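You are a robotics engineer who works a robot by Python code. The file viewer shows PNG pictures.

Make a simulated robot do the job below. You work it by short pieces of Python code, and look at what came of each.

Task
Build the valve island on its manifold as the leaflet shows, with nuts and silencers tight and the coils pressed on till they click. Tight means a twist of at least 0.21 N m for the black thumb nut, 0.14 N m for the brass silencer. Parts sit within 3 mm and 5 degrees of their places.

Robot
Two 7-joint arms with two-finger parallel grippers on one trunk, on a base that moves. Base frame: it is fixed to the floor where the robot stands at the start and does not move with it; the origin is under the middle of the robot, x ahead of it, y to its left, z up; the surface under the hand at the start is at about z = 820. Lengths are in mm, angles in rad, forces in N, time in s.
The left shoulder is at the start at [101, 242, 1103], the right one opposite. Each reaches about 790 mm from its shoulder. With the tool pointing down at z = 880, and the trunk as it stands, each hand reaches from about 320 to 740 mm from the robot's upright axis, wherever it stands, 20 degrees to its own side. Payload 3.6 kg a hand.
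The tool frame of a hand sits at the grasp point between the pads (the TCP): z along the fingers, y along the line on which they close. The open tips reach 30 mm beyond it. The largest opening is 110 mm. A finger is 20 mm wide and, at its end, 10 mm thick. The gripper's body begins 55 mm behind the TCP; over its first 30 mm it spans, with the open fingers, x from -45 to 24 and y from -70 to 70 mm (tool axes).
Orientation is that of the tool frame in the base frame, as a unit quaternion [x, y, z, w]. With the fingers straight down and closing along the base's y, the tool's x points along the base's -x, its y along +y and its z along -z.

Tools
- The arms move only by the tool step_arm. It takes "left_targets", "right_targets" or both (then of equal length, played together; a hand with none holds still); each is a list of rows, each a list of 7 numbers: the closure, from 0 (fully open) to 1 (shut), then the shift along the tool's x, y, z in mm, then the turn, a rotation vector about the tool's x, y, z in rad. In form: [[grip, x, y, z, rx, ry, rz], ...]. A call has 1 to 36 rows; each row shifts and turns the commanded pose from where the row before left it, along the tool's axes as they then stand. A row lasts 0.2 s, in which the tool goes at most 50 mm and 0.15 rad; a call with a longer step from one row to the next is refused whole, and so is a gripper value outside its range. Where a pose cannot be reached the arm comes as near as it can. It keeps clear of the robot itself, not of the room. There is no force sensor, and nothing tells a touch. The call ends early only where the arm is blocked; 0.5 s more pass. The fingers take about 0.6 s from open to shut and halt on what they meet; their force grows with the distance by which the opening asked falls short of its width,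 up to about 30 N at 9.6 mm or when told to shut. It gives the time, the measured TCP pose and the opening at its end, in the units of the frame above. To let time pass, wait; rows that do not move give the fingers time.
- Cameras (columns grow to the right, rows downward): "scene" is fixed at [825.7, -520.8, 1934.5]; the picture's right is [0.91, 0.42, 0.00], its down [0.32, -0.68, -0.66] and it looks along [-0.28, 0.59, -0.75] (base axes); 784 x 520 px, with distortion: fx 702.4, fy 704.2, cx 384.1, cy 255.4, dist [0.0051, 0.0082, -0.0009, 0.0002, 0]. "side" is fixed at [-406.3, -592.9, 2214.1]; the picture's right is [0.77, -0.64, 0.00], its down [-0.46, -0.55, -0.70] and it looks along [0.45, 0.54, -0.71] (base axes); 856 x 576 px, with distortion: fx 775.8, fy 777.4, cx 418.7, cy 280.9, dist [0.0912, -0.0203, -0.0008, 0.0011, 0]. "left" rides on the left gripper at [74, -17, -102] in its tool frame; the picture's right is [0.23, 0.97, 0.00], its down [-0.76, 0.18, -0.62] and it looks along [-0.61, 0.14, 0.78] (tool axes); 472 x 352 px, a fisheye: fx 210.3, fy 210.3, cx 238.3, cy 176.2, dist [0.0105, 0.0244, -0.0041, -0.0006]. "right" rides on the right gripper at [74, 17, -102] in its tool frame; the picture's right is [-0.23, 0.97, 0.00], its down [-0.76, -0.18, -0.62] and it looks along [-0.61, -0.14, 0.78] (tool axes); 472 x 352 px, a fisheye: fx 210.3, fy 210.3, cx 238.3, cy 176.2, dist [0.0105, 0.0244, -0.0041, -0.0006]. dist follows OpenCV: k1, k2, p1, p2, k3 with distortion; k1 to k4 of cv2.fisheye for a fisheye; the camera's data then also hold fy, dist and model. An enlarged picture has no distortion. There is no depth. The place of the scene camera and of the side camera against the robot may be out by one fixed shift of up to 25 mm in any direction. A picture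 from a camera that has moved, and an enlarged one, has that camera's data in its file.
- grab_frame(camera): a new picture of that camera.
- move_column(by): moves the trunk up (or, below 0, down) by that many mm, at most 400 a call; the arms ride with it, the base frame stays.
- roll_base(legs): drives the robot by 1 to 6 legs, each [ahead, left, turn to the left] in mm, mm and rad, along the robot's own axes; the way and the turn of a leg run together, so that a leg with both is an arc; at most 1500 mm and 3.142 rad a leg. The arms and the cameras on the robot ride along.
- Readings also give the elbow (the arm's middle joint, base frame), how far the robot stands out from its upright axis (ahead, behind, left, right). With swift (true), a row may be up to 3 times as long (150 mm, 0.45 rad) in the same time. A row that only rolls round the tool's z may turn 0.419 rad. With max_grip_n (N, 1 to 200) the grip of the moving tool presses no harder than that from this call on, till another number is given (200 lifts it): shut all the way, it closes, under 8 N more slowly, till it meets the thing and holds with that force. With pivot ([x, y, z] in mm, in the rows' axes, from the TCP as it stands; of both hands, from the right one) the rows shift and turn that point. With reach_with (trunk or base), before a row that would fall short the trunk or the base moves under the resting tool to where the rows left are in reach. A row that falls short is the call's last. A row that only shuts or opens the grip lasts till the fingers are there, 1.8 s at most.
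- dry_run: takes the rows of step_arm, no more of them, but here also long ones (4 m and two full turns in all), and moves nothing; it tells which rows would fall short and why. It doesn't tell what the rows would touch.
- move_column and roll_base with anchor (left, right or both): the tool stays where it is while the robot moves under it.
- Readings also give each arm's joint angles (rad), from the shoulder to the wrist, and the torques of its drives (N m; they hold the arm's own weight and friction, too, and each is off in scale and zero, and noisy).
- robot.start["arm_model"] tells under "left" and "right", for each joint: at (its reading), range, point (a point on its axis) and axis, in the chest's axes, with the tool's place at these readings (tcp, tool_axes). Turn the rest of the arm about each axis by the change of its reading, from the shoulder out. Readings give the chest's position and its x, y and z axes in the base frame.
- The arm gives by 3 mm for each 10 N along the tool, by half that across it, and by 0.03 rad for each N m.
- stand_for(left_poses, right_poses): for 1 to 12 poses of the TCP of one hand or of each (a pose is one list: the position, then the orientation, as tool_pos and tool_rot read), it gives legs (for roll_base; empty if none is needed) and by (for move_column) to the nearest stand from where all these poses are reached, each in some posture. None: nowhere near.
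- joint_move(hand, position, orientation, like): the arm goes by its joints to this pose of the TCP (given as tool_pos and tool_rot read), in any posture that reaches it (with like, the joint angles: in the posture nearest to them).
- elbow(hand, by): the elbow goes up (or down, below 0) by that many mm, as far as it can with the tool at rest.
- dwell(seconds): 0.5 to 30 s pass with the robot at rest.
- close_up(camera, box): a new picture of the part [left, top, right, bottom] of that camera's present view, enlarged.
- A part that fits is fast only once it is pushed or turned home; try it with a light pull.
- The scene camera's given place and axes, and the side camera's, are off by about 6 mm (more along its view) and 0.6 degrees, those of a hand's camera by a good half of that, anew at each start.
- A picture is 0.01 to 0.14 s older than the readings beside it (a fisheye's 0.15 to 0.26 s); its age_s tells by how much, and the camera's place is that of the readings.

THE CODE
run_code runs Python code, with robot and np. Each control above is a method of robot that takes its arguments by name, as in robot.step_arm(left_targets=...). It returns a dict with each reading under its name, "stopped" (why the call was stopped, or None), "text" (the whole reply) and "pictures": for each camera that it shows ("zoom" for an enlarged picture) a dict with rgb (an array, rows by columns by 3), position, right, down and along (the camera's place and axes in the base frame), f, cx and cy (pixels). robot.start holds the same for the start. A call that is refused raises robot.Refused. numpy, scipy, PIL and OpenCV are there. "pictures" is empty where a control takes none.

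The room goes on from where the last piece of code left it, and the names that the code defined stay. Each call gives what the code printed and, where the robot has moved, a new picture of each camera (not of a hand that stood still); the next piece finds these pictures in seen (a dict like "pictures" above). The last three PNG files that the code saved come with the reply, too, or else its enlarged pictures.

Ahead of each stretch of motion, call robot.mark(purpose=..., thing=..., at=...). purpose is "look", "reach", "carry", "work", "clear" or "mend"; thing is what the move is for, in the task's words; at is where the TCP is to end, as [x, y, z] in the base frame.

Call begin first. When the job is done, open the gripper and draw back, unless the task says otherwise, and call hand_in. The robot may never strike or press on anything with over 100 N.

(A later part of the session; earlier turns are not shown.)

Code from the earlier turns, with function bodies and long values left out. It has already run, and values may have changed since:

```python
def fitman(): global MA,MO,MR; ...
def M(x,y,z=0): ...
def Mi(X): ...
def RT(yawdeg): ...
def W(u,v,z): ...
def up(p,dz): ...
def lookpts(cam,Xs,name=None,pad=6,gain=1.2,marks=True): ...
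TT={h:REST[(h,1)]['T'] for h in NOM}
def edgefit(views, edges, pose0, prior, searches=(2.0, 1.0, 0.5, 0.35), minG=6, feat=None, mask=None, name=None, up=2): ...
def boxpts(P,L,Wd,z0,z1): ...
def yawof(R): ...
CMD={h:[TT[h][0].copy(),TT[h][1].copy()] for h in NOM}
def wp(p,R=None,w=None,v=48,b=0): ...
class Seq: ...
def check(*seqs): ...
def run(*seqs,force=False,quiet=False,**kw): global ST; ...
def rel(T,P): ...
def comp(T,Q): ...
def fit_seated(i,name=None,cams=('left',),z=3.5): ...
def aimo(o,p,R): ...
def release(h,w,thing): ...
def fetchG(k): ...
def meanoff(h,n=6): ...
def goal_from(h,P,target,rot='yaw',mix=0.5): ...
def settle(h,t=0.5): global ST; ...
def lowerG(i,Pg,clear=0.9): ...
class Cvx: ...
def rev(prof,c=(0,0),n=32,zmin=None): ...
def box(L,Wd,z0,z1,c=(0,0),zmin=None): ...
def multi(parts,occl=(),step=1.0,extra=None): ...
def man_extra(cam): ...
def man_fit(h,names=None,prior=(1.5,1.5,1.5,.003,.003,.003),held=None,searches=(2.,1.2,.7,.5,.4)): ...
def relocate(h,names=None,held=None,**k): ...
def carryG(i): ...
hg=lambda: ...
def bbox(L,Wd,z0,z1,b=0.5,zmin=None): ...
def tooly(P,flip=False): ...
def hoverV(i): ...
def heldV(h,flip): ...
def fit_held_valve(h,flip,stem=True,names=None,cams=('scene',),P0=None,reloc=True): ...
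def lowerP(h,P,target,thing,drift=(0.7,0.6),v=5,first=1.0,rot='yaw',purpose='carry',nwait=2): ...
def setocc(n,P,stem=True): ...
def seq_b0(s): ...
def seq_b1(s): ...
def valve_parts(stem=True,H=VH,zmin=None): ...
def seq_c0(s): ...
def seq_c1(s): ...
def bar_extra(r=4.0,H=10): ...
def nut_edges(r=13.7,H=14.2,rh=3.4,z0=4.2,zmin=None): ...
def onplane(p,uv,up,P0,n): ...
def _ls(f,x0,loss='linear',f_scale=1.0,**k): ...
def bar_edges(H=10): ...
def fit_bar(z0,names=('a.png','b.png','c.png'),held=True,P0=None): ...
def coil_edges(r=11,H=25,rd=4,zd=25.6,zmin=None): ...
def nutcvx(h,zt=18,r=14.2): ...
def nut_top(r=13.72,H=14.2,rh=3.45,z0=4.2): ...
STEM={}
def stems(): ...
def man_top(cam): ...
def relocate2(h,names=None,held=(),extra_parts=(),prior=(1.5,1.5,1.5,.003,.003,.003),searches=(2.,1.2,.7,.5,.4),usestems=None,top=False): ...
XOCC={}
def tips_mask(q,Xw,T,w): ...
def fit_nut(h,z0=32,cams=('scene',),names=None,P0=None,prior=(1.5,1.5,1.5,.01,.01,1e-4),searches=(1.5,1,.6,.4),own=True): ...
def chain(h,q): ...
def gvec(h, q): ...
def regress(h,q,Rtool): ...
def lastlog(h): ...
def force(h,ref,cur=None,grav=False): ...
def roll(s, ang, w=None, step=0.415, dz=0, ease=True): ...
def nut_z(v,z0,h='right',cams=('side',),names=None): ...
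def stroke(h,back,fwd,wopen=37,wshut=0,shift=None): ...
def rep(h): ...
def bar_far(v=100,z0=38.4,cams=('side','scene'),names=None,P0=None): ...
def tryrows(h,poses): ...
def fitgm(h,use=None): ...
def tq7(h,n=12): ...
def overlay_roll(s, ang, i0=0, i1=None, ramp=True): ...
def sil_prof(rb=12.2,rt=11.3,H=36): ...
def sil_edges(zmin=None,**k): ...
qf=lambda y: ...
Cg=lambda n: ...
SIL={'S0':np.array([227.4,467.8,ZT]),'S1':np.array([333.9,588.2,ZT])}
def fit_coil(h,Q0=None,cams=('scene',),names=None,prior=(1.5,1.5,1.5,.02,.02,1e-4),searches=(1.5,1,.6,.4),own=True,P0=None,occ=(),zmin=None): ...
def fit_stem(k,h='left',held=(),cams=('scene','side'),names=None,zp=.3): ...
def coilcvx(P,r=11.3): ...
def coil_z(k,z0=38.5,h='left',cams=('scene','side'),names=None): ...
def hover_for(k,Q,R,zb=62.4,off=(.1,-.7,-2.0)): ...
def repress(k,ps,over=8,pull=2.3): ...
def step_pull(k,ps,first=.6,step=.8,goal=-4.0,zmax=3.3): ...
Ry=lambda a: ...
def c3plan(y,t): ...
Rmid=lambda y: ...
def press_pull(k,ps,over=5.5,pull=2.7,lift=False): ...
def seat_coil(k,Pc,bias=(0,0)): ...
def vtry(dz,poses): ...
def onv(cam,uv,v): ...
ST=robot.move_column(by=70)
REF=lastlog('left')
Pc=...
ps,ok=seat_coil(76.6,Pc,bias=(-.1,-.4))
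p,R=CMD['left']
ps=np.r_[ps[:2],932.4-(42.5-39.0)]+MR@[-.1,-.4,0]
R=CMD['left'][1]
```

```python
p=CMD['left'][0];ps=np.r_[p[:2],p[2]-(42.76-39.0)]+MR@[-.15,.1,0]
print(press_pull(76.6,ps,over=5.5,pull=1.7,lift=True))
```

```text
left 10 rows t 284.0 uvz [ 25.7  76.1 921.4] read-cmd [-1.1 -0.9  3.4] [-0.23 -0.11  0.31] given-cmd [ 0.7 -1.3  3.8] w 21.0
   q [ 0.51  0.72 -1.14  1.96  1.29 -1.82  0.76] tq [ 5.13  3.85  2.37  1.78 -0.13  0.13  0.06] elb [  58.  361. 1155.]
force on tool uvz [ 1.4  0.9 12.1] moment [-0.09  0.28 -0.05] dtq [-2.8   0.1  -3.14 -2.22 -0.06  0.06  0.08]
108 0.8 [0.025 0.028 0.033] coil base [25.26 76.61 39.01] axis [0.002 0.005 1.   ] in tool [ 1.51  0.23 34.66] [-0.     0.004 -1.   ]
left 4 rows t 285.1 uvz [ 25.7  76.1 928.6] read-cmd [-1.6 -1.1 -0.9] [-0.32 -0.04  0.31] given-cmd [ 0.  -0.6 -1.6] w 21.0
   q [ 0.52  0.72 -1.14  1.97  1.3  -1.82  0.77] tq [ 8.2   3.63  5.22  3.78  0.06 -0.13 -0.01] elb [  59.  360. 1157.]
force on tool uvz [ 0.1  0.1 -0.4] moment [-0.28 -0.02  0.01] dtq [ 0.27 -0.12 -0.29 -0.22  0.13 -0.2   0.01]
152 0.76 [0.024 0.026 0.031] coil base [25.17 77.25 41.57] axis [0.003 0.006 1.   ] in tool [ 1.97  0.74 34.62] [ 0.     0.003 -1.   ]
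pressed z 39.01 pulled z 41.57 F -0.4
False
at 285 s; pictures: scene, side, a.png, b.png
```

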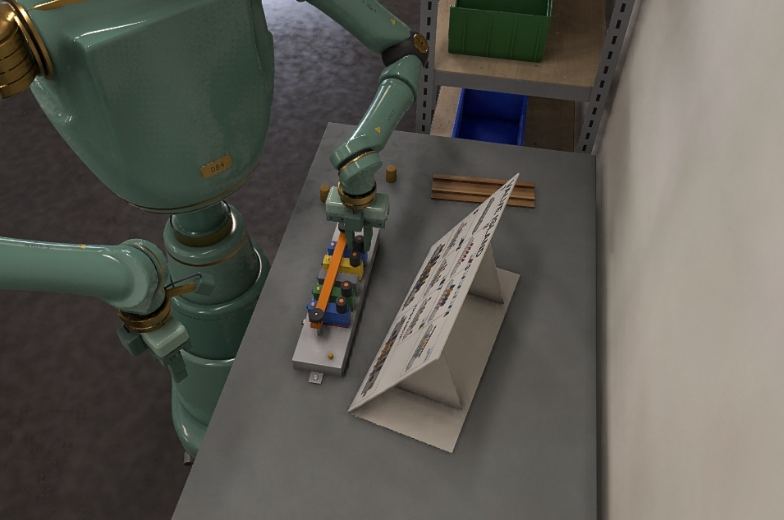

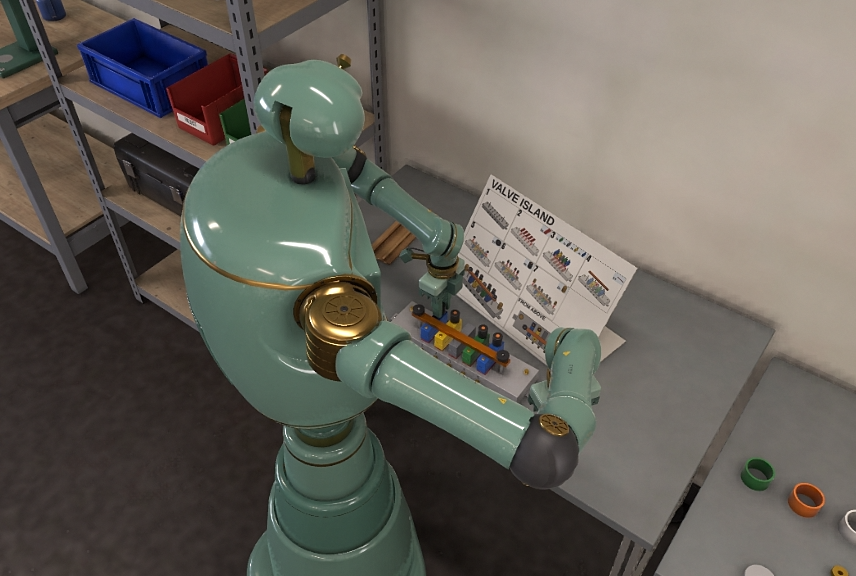

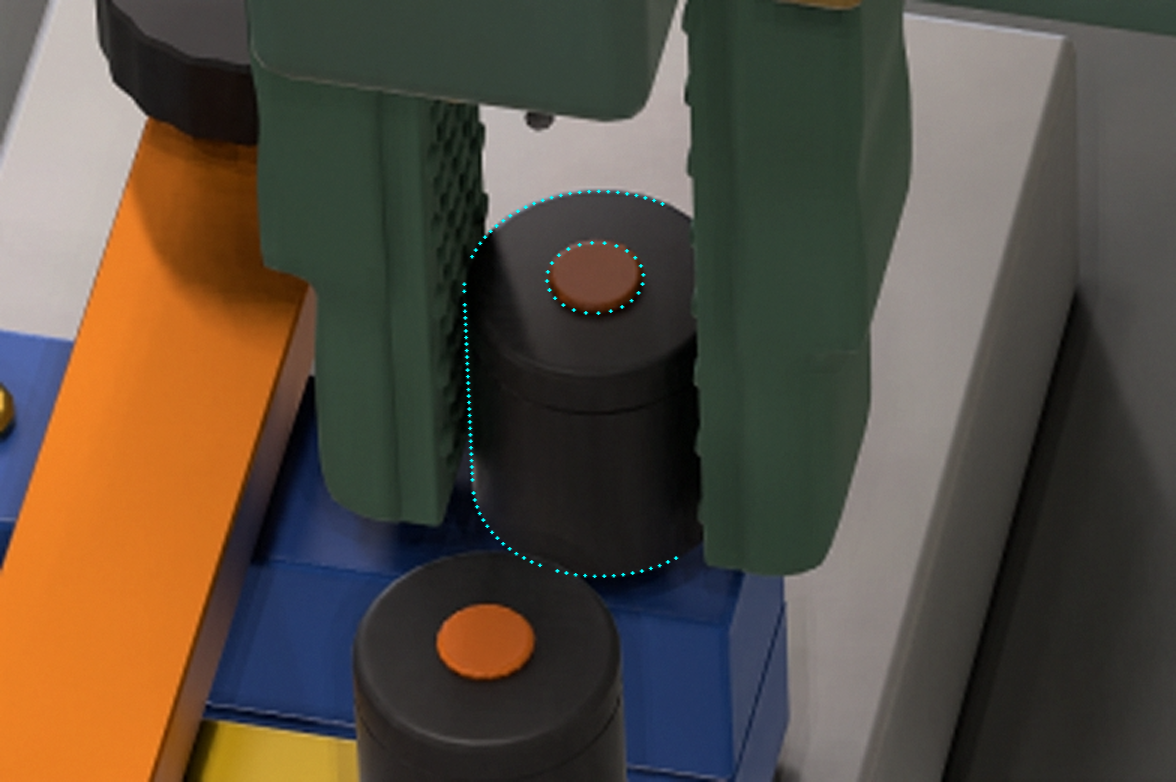

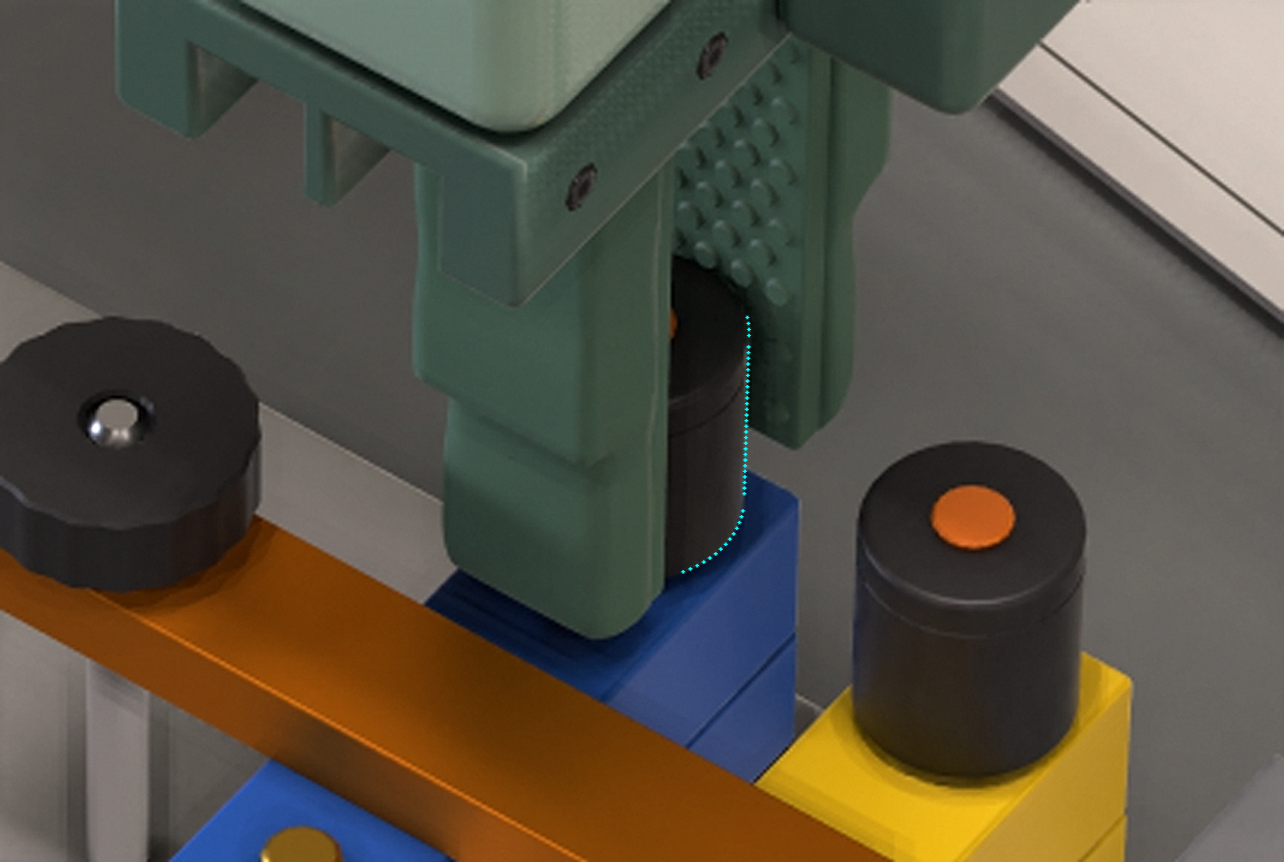

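```python
p=CMD['left'][0];ps=np.r_[p[:2],p[2]-(41.57-39.0)]+MR@[0,-.5,0];R=CMD['left'][1]
robot.mark(purpose='work',thing='coil',at=list(map(float,up(ps,-5))))
run(Seq('left').go(wp(up(ps,23),R,v=9),v0=6,v1=4).go(wp(up(ps,2),R,v=6),wp(up(ps,-5),R,v=3),v0=4,v1=2.5).wait(1));f=force('left',REF);z1=coil_z(76.6)
print(step_pull(76.6,ps,first=.7,step=.7,goal=-2.6,zmax=1.9))
_=coil_z(76.6,z0=39.5,names=['a.png','b.png'])
```

```text
left 10 rows t 287.2 uvz [ 25.7  75.6 921.1] read-cmd [-1.2 -1.2  3.9] [-0.32 -0.04  0.31] given-cmd [ 0.4 -0.5  2.6] w 21.0
   q [ 0.51  0.72 -1.15  1.96  1.3  -1.81  0.75] tq [ 5.37  4.84  3.29  1.05 -0.51 -0.04 -0.04] elb [  59.  361. 1157.]
force on tool uvz [-1.6  0.7 13. ] moment [0.06 0.08 0.02] dtq [-2.56  1.09 -2.22 -2.95 -0.44 -0.11 -0.02]
127 0.8 [0.024 0.026 0.031] coil base [25.27 76.61 39.03] axis [0.002 0.004 1.   ] in tool [ 1.94  0.42 34.19] [-0.001  0.001 -1.   ]
force on tool uvz [ 0.  -0.4 -0.3] moment [-0.2   0.08  0.03] dtq [-0.07  0.04 -0.11 -0.18 -0.01 -0.3  -0.02]
126 0.8 [0.024 0.026 0.032] coil base [25.26 76.62 39.05] axis [0.002 0.003 1.   ] in tool [ 1.94  0.4  34.24] [-0.002  0.002 -1.   ]
  lift 0.7 F -0.3 z 39.05
force on tool uvz [ 0.1 -2.3 -1.5] moment [-0.07  0.05  0.05] dtq [ 0.16  0.89 -0.47 -0.02  0.06 -0.35 -0.04]
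113 0.81 [0.025 0.027 0.033] coil base [25.27 76.66 39.04] axis [0.003 0.004 1.   ] in tool [ 1.93  0.39 34.26] [-0.001  0.003 -1.   ]
  lift 1.4 F -1.5 z 39.04
force on tool uvz [ 0.1 -2.4 -3.5] moment [-0.01  0.05  0.05] dtq [ 0.31  0.75  0.21  0.45  0.04 -0.35 -0.05]
108 0.81 [0.025 0.027 0.033] coil base [25.28 76.68 39.05] axis [0.002 0.003 1.   ] in tool [ 1.92  0.42 34.26] [-0.002  0.002 -1.   ]
  lift 2.1 F -3.5 z 39.05
True
109 0.82 [0.025 0.027 0.033] coil base [25.27 76.69 39.04] axis [0.004 0.004 1.   ] in tool [ 1.92  0.42 34.26] [-0.002  0.003 -1.   ]
at 289 s; pictures: scene, side, a.png, b.png
```

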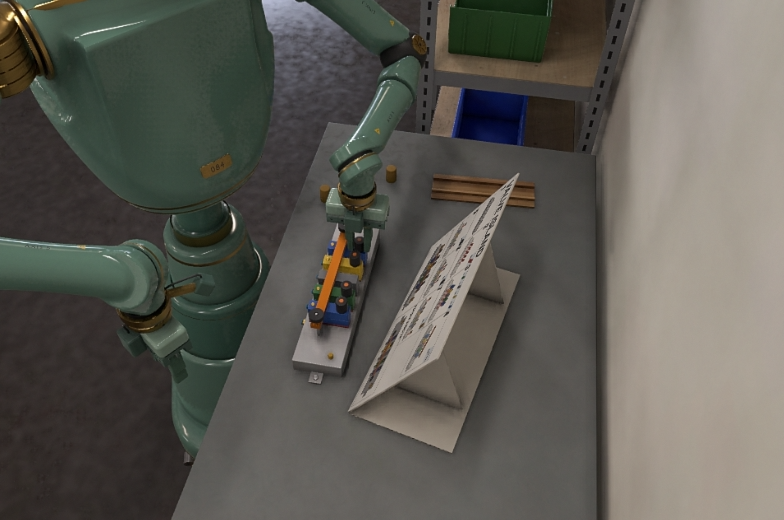

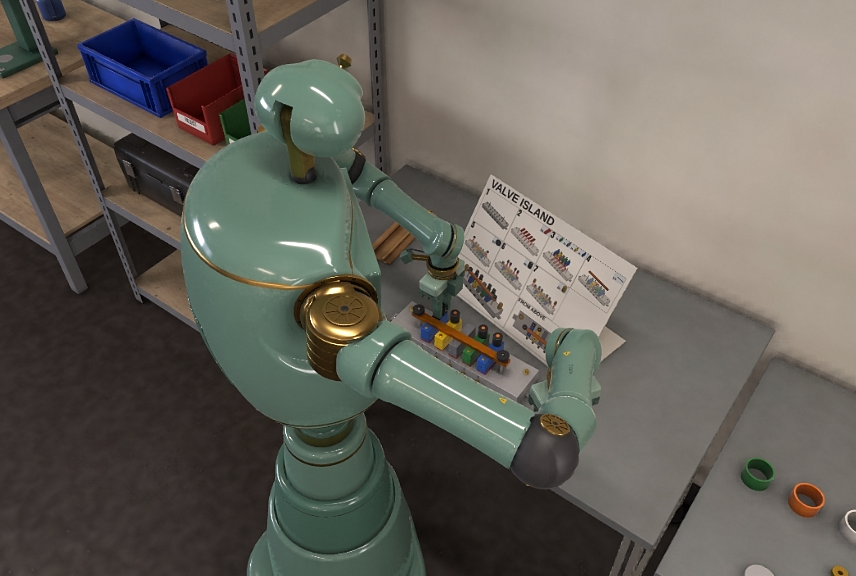

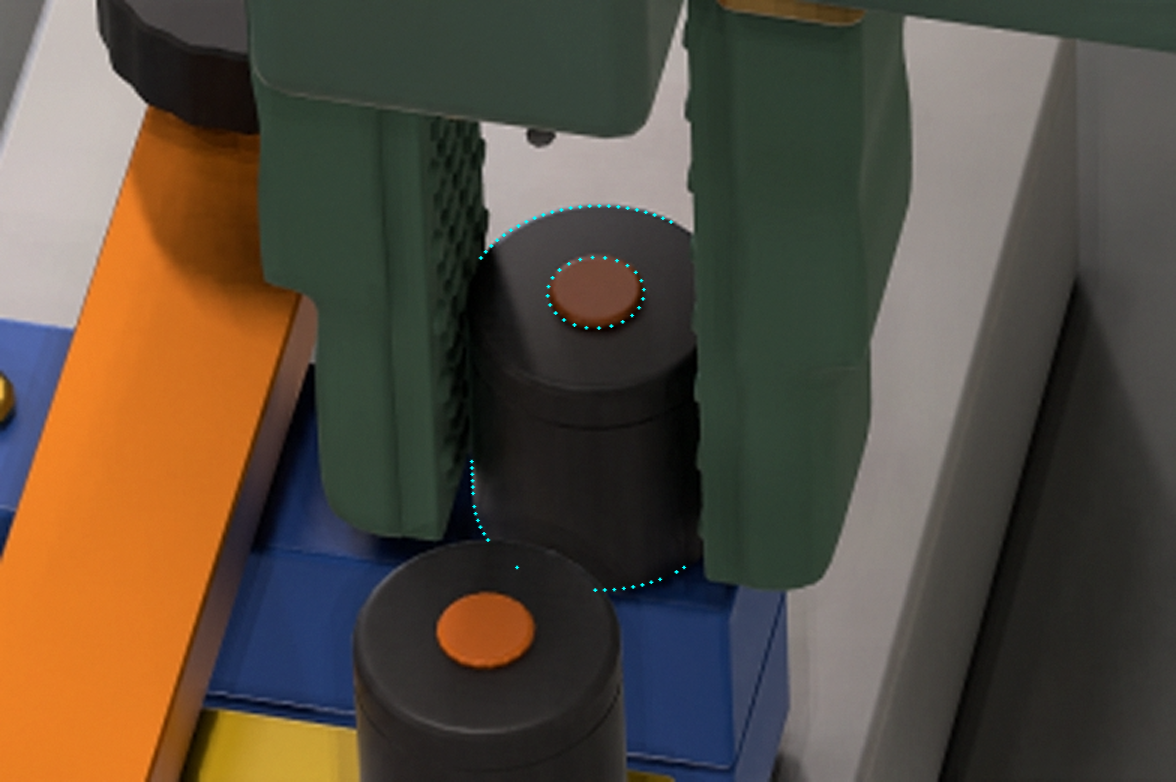

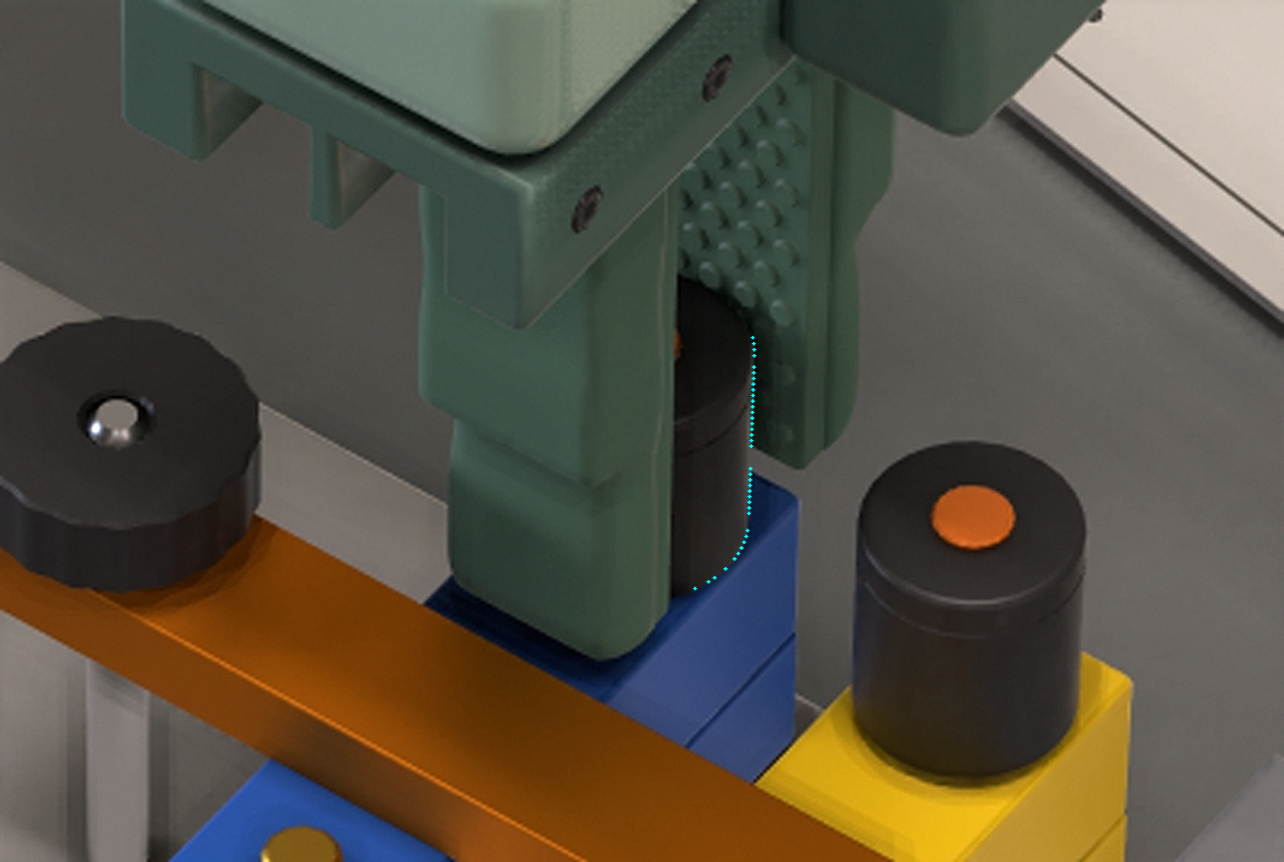

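```python
XOCC['coil1']=rev([(11.2,38),(11.2,64.3)],c=STEM[76.6])
p,R=CMD['left']
robot.mark(purpose='clear',thing='coil',at=list(map(float,up(p,-1.5))))
s=Seq('left').go(wp(up(p,-1.5),R,v=1.6),v0=1.6,v1=1.6).grip(28);run(s,quiet=True)
p,R=CMD['left'];g=up(SIL['S0'],35.0)+MR@[0,.8,0]
s=Seq('left').go(wp(up(p,36),R,v=22,b=14),wp(W(-5,165,965),-50,w=38,v=40,b=35),wp(up(g,58),-2,w=42,v=34,b=24),wp(g,-2,v=14),v0=8,v1=4).grip(0)
for a in s.L: print((Mi(a[1])+[0,0,MO[2]]).round(0),round(yawof(a[2])-180),end=' ')
robot.mark(purpose='reach',thing='brass silencer',at=list(map(float,g)))
run(s)
def fit_sil(h,Q0=None,cams=('scene',),names=None,prior=(1.5,1.5,1.5,.02,.02,1e-4),searches=(2.5,1.5,1,.6,.4),own=True,P0=None,occ=(),zmin=None,**k):
    T_=TT[h]
    if P0 is None: P0=(comp(T_,Q0)[0],np.eye(3))
    Xs=boxpts((P0[0],MR),30,30,-3,39);vs_=[lookpts(c,Xs,pad=2) for c in((h,) if own else ())+tuple(cams)]
    def msk(q,Xw):
        m=tips_mask(q,Xw,TT[h],ST[h+'_grip_width']-.6)
        for o in occ: m|=o.hides(Mi(q['position']),Mi(Xw),.4)
        return m
    P,inf=edgefit(vs_,sil_edges(zmin=zmin,**{**dict(rb=12.25,rt=11.4,H=37),**k}),P0,prior,searches=searches,minG=3,mask=msk,name=names)
    print(inf['n'],inf['inl'],inf['sd'][:3],'sil base',Mi(P[0]).round(2),'axis',(P[1][:,2]@MR).round(3),'in tool',((P[0]-T_[0])@T_[1]).round(2),(P[1][:,2]@T_[1]).round(3))
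    return P
Ps=fit_sil('left',P0=(SIL['S0'],np.eye(3)),names=['a.png','b.png'],prior=(1.5,1.5,.3,.01,.01,1e-4));Qs=rel(TT['left'],Ps)
def coil_free(k,names=None):
    P0=(M(*STEM[k],39),np.eye(3));Xs=boxpts((P0[0],MR),30,30,-3,28);vs_=[lookpts(c,Xs,pad=2) for c in('scene','side')]
    oc=[o for n,o in XOCC.items() if np.linalg.norm(o.V[:,:2].mean(0)-STEM[k])>5] if hasattr(list(XOCC.values())[0],'V') else []
    msk=lambda q,Xw:np.any([o.hides(Mi(q['position']),Mi(Xw),.5) for o in oc],0) if oc else np.zeros(len(Xw),bool)
    P,inf=edgefit(vs_,coil_edges(10.9,25,rd=4.0,zd=25.4),P0,(1,1,2,.02,.02,1e-4),searches=(1.5,1,.6,.4),minG=2,name=names,mask=msk,feat=lambda im:np.sqrt(im.mean(2))*14)
    print('coil',k,inf['n'],inf['inl'],'base',Mi(P[0]).round(2),'mid-stem',(Mi(P[0]+P[1]@[0,0,12])[:2]-STEM[k]).round(2),'axis',(P[1][:,2]@MR).round(3))
for k in STEM: coil_free(k)
```

```text
[ 26.  76. 940.] -76 [ 24.  80. 960.] -75 [ 16. 104. 963.] -68 [  7. 130. 964.] -60 [ -3. 155. 963.] -52 [-16. 176. 958.] -45 [-31. 194. 950.] -37 [-46. 211. 942.] -29 [-61. 228. 933.] -21 [-76. 245. 924.] -13 [-89. 260. 915.] -6 [-95. 267. 903.] -3 [-97. 269. 890.] -2 [-97. 269. 877.] -2 [-97. 269. 864.] -2 [-97. 269. 854.] -2 [-97. 269. 854.] -2 left 17 rows t 293.9 uvz [-96.9 268.7 854.2] read-cmd [-0.9 -2.6 -1.8] [ 0.11 -0.    0.05] given-cmd [ 1.1 -1.7 -2.1] w 23.5
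   q [-0.16  1.01 -1.13  2.15  0.59 -1.35  2.03] tq [ 0.61  6.56  1.52  4.54 -0.03  0.05  0.  ] elb [ -18.  506. 1189.]
181 0.73 [0.023 0.025 0.032] sil base [-96.69 266.74 -33.23] axis [-0.007 -0.009  1.   ] in tool [-0.87  0.36 34.23] [ 0.004 -0.009 -1.   ]
coil 76.6 302 0.8 base [25.26 76.91 38.69] mid-stem [ 0.11 -0.  ] axis [0.004 0.008 1.   ]
coil 37.4 321 0.8 base [24.86 37.49 39.83] mid-stem [-0.06  0.02] axis [0.003 0.011 1.   ]
coil -38.7 307 0.76 base [ 25.84 -37.23  38.79] mid-stem [-0.07 -0.06] axis [0.001 0.01  1.   ]
coil -75.4 310 0.75 base [ 25.67 -75.25  38.8 ] mid-stem [-0.03  0.03] axis [-0.003  0.009  1.   ]
at 294 s; pictures: scene, left, side, a.png, b.png
```

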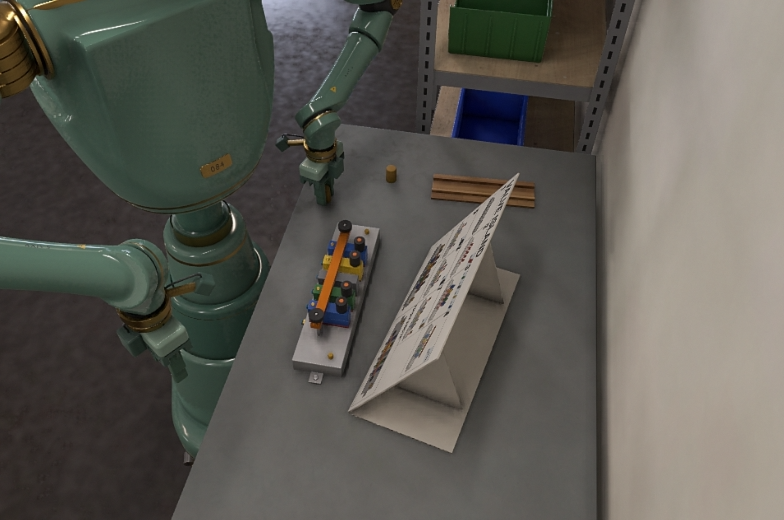

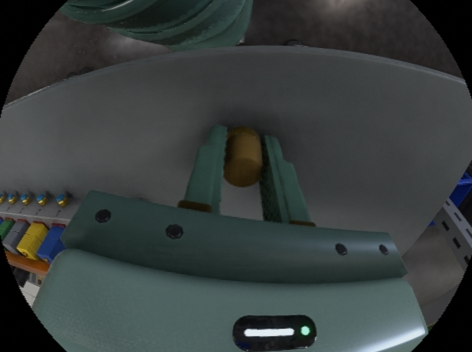

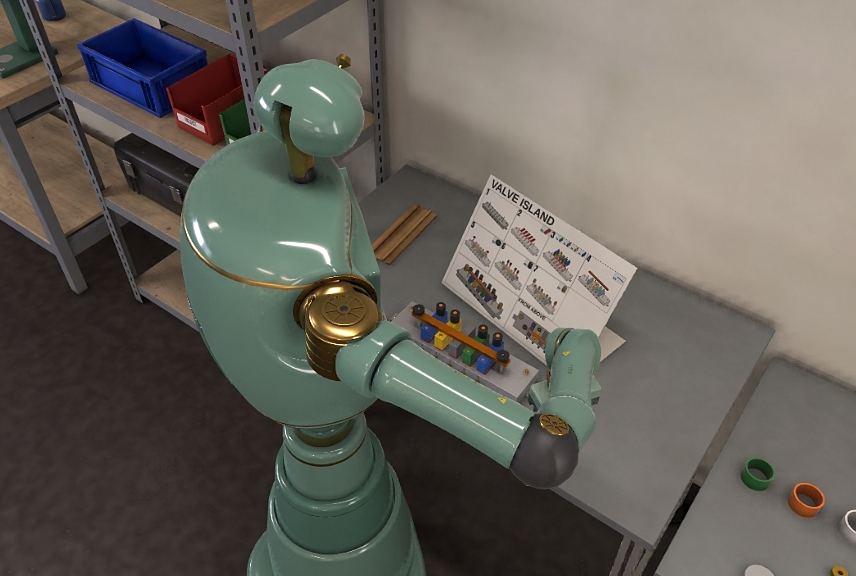

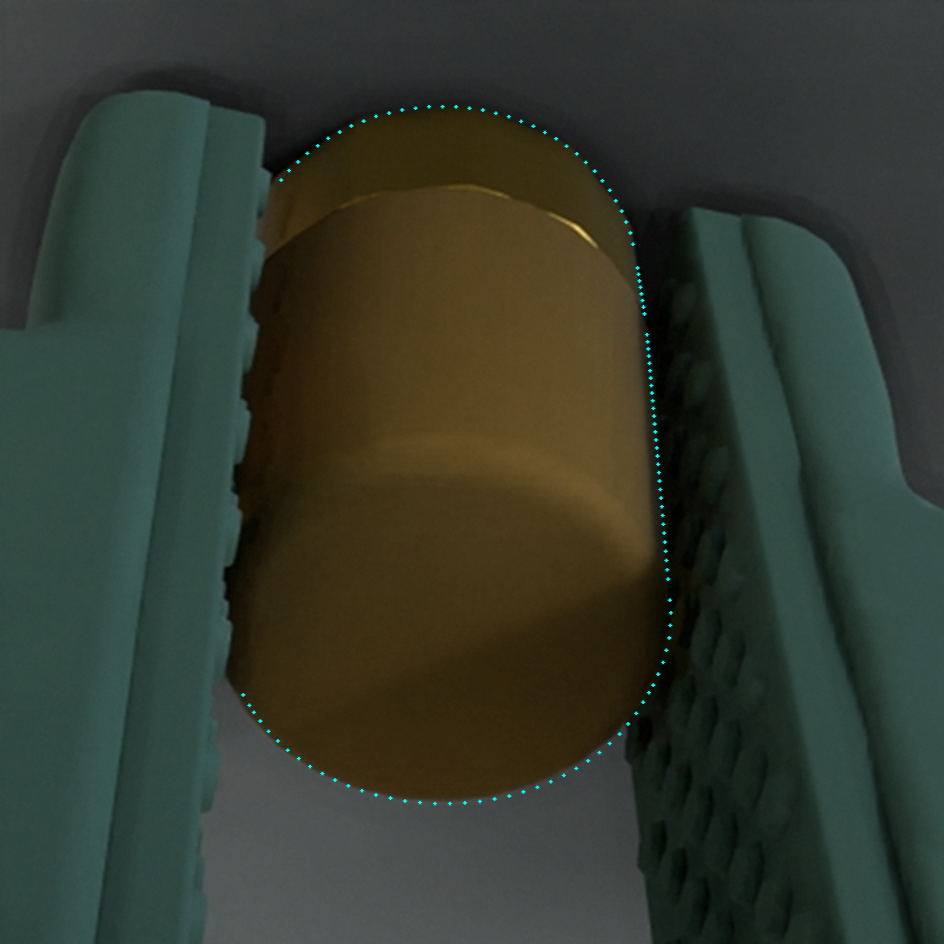

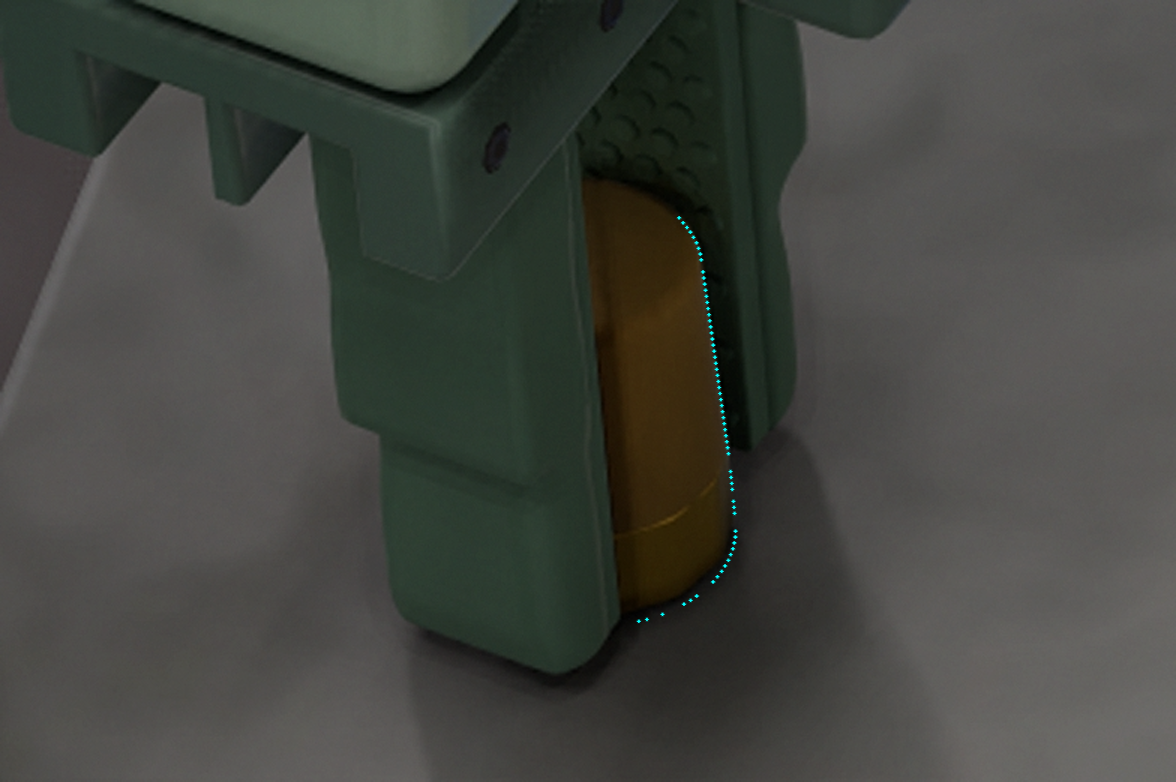

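```python
coil_free(37.4,names=['a.png','b.png'])
Xs=boxpts((M(25,57,45),MR),30,70,-10,22)
q=lookpts('side',Xs,'c.png',pad=1,gain=1.7,marks=False)
```

```text
coil 37.4 318 0.81 base [24.85 37.49 39.83] mid-stem [-0.06  0.02] axis [0.004 0.011 1.   ]
at 294 s; pictures: a.png, b.png, c.png
```

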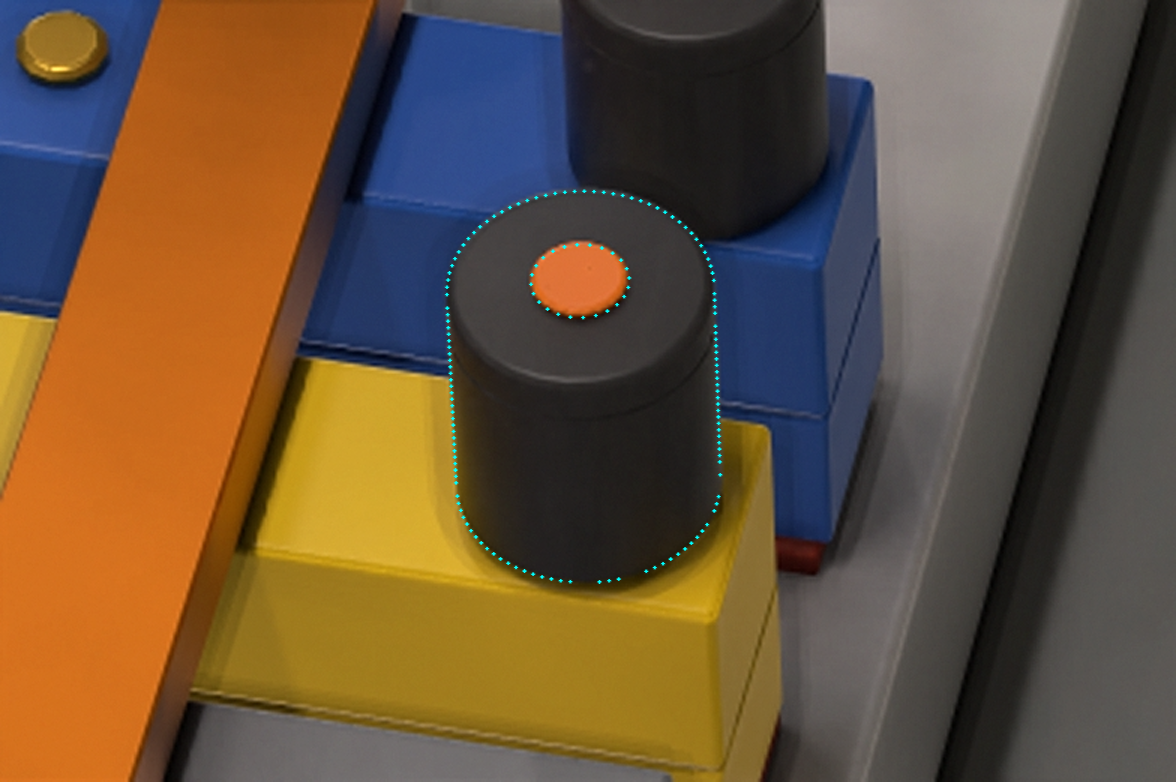

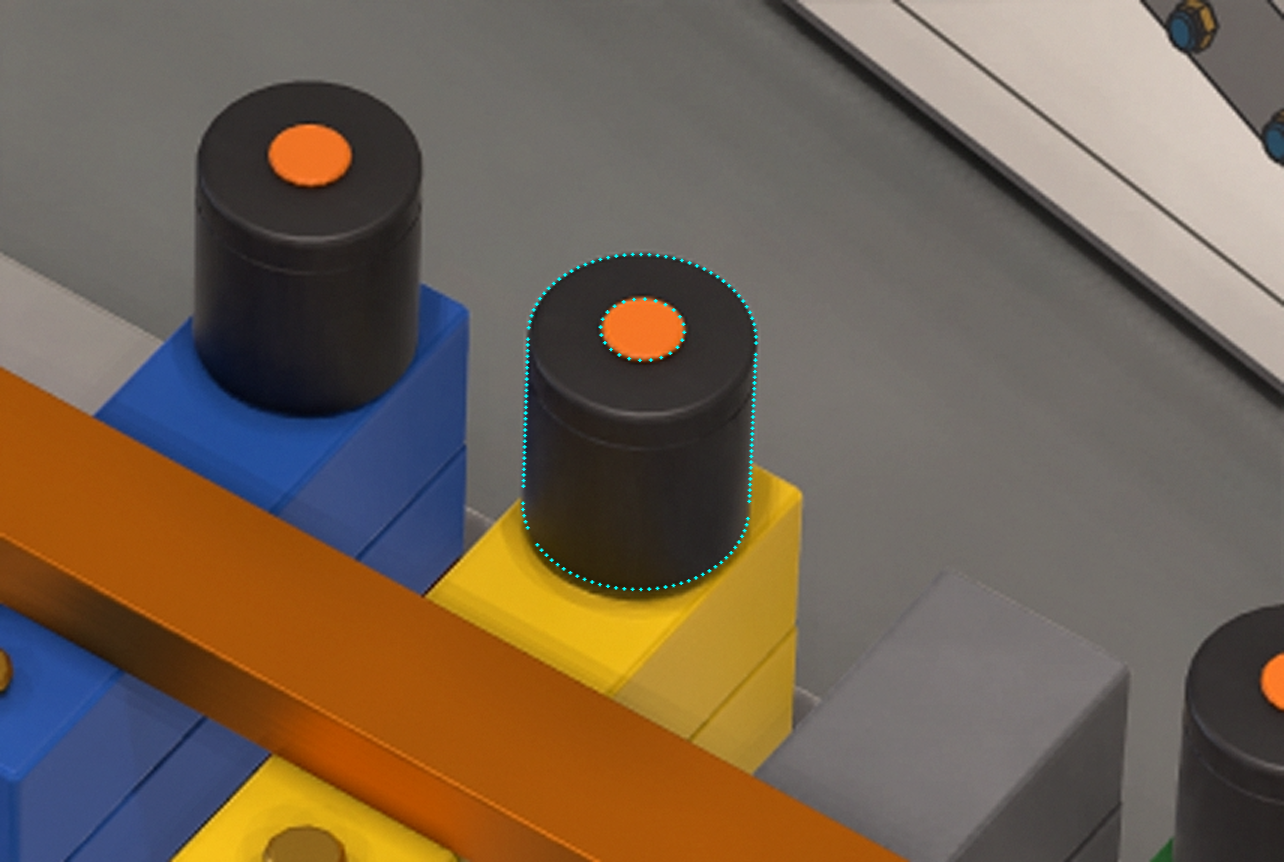

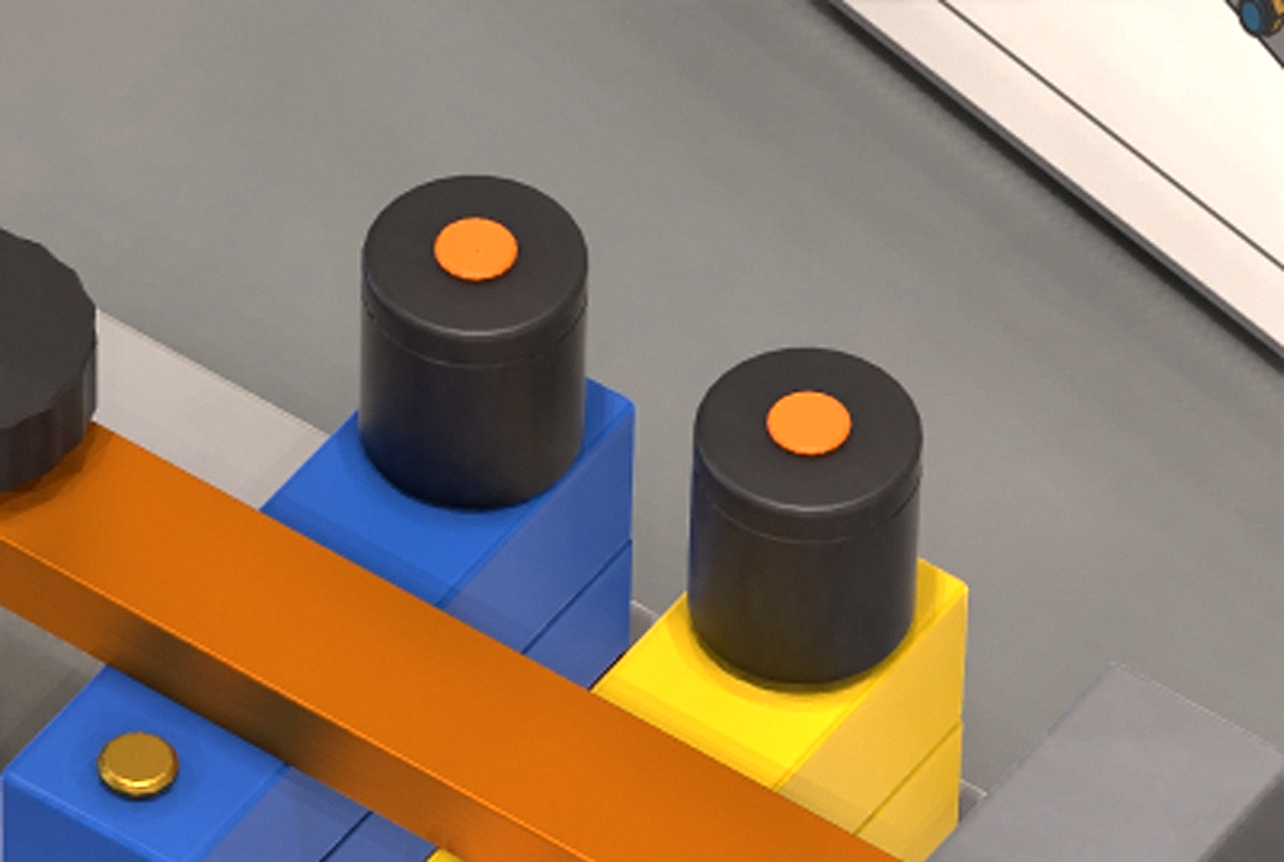

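```python
p,R=CMD['right'];g=W(STEM[37.4][0]-.1,STEM[37.4][1],932.6);Rg=RT(-76.34)
s=Seq('right').go(wp(W(-40,-90,1000),-88,w=36,b=70),wp(up(g,36),Rg,w=35,v=36,b=16),wp(g,Rg,v=10),v0=10,v1=3).wait(1)
for a in s.L: print((Mi(a[1])+[0,0,MO[2]]).round(0),end=' ')
s.grip(0);print(check(s))
robot.mark(purpose='mend',thing='coil',at=list(map(float,g)))
run(s);REFR=lastlog('right')
z0=coil_z(37.4,z0=39.8,h='right',names=['a.png','b.png'])
```

```text
[-167. -307. 1042.] [-153. -283. 1038.] [-133. -249. 1031.] [-111. -210. 1024.] [ -88. -172. 1016.] [ -65. -133. 1008.] [ -45.  -97. 1001.] [-29. -67. 994.] [-14. -38. 987.] [  2.  -8. 980.] [ 15.  18. 973.] [ 22.  33. 967.] [ 25.  37. 959.] [ 25.  38. 949.] [ 25.  38. 940.] [ 25.  38. 933.] [ 25.  38. 933.] (18, 'every row is in reach')
right 18 rows t 298.0 uvz [ 24.9  37.6 932.6] read-cmd [ 0.7 -1.2  1.5] [ 0.18 -0.14 -0.17] given-cmd [-1.8 -2.2  0.2] w 21.1
   q [ 1.17 -0.35 -1.97  1.01 -2.2   1.37 -1.12] tq [11.3  -4.3   5.21  1.08  0.1   0.2   0.  ] elb [-176. -139. 1242.]
93 0.68 [0.076 0.13  0.178] coil base [24.51 37.43 39.74] axis [-0.003  0.008  1.   ] in tool [ 1.27  0.07 42.6 ] [ 0.01  0.   -1.  ]
at 298 s; pictures: scene, right, side, a.png, b.png
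```

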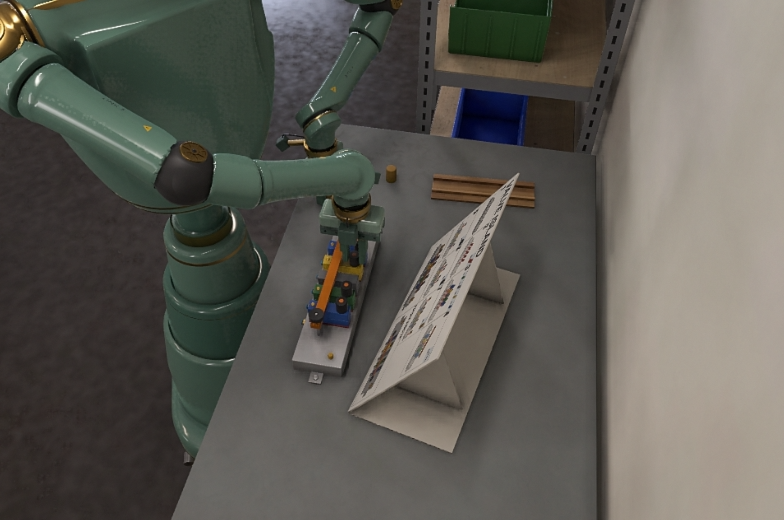

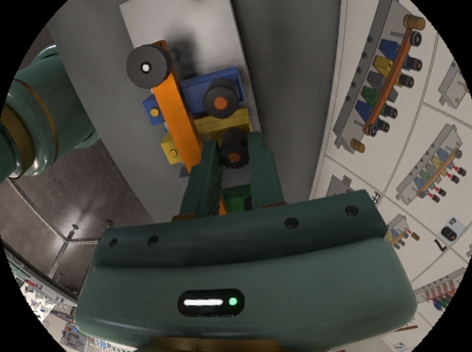

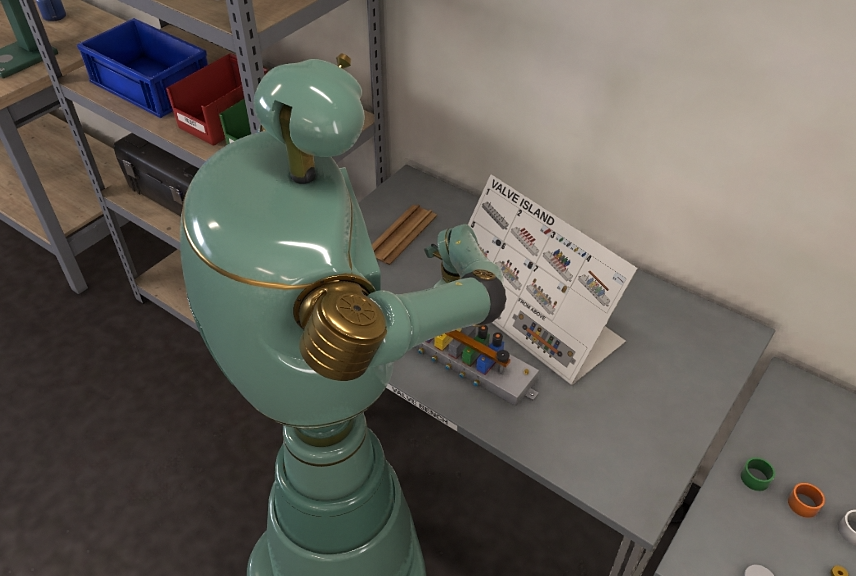

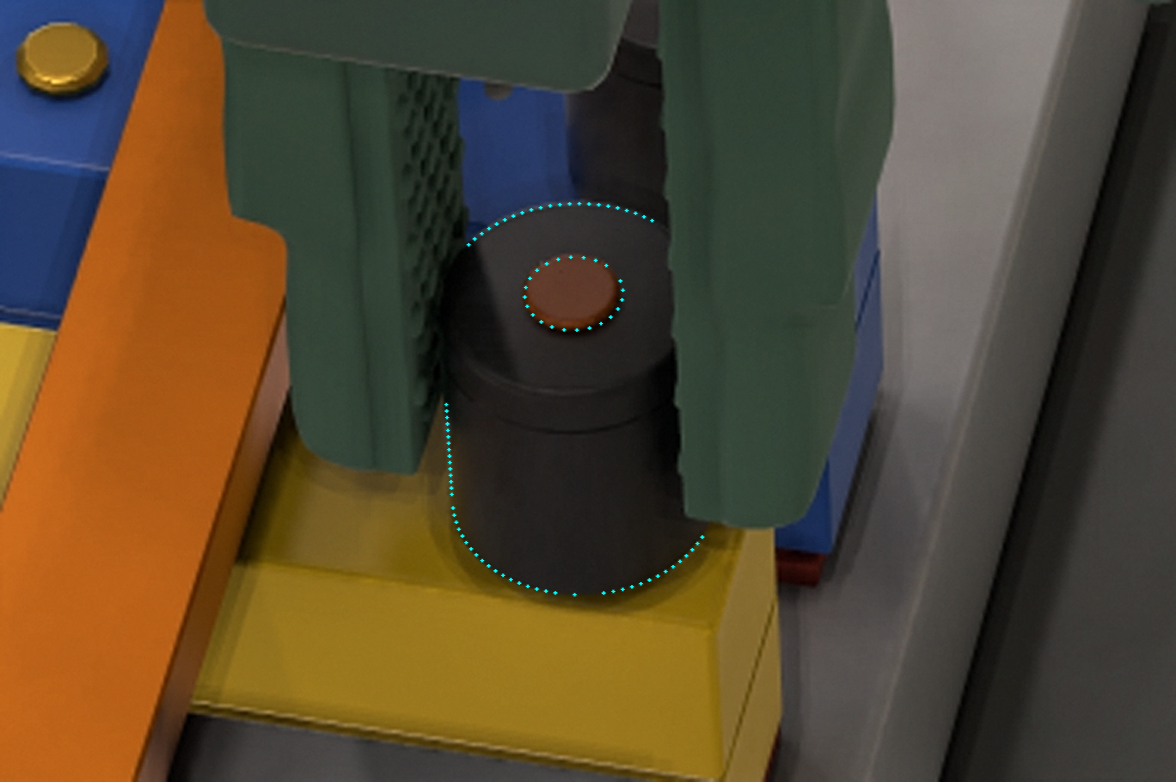

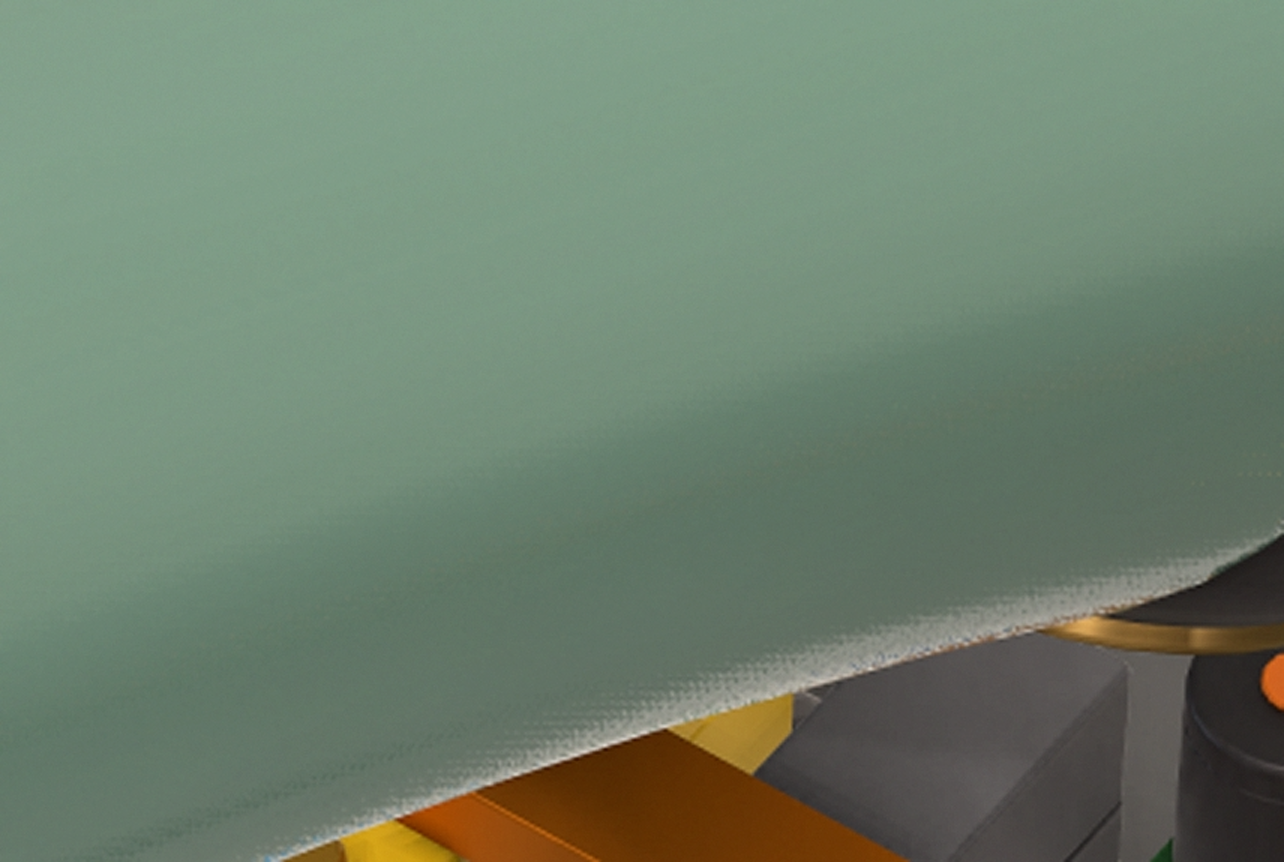

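```python
p,R=CMD['right'];ps=up(p,-.95)+MR@[.4,.1,0]
robot.mark(purpose='mend',thing='coil',at=list(map(float,up(ps,-5))))
run(Seq('right').go(wp(up(ps,22.5),R,v=9),v0=5,v1=4).go(wp(up(ps,2),R,v=6),wp(up(ps,-5),R,v=3),v0=4,v1=2.5).wait(1));f=force('right',REFR)
cz=lambda nm=None:coil_z(37.4,z0=39.3,h='right',cams=('scene',),names=nm)
z1=cz()
robot.mark(purpose='work',thing='coil',at=list(map(float,up(ps,1.2))))
d=.3;run(Seq('right').go(wp(up(ps,d),R,v=3),v0=3,v1=1.2).wait(1),quiet=True)
while True:
    f=force('right',REFR);z=cz();print('  lift',round(d,1),'F',round(f[2],1),'z',round(z,2))
    if z>z1+.5 or f[2]<=-2.6 or d>=1.5: break
    d+=.6;run(Seq('right').go(wp(up(ps,d),R,v=1),v0=1,v1=1).wait(1),quiet=True)
_=cz(['a.png'])
```

```text
right 10 rows t 300.1 uvz [ 25.3  37.7 926.6] read-cmd [ 0.5 -1.6  5.1] [ 0.07  0.09 -0.26] given-cmd [-1.6 -2.   4.8] w 21.1
   q [ 1.16 -0.36 -1.98  0.98 -2.19  1.36 -1.14] tq [ 8.16 -3.43  2.88  0.62 -0.07 -0.5   0.02] elb [-174. -133. 1246.]
force on tool uvz [-3.  -2.2 13.2] moment [0.04 0.09 0.  ] dtq [-3.14  0.87 -2.33 -0.46 -0.17 -0.7   0.02]
94 0.72 [0.076 0.13  0.179] coil base [24.96 37.53 38.49] axis [0.001 0.009 1.   ] in tool [ 1.44  0.35 41.85] [ 0.01 -0.   -1.  ]
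force on tool uvz [-1.4 -0.2 -3.8] moment [0.   0.08 0.01] dtq [ 1.82 -0.77  0.99  0.08 -0.18 -0.31  0.02]
98 0.63 [0.076 0.13  0.179] coil base [24.99 37.54 38.56] axis [0.    0.009 1.   ] in tool [ 1.43  0.39 41.8 ] [ 0.01 -0.   -1.  ]
  lift 0.3 F -3.8 z 38.56
108 0.66 [0.076 0.13  0.179] coil base [24.99 37.52 38.58] axis [0.001 0.01  1.   ] in tool [ 1.42  0.4  41.78] [ 0.011  0.001 -1.   ]
at 301 s; pictures: scene, side, a.png
```

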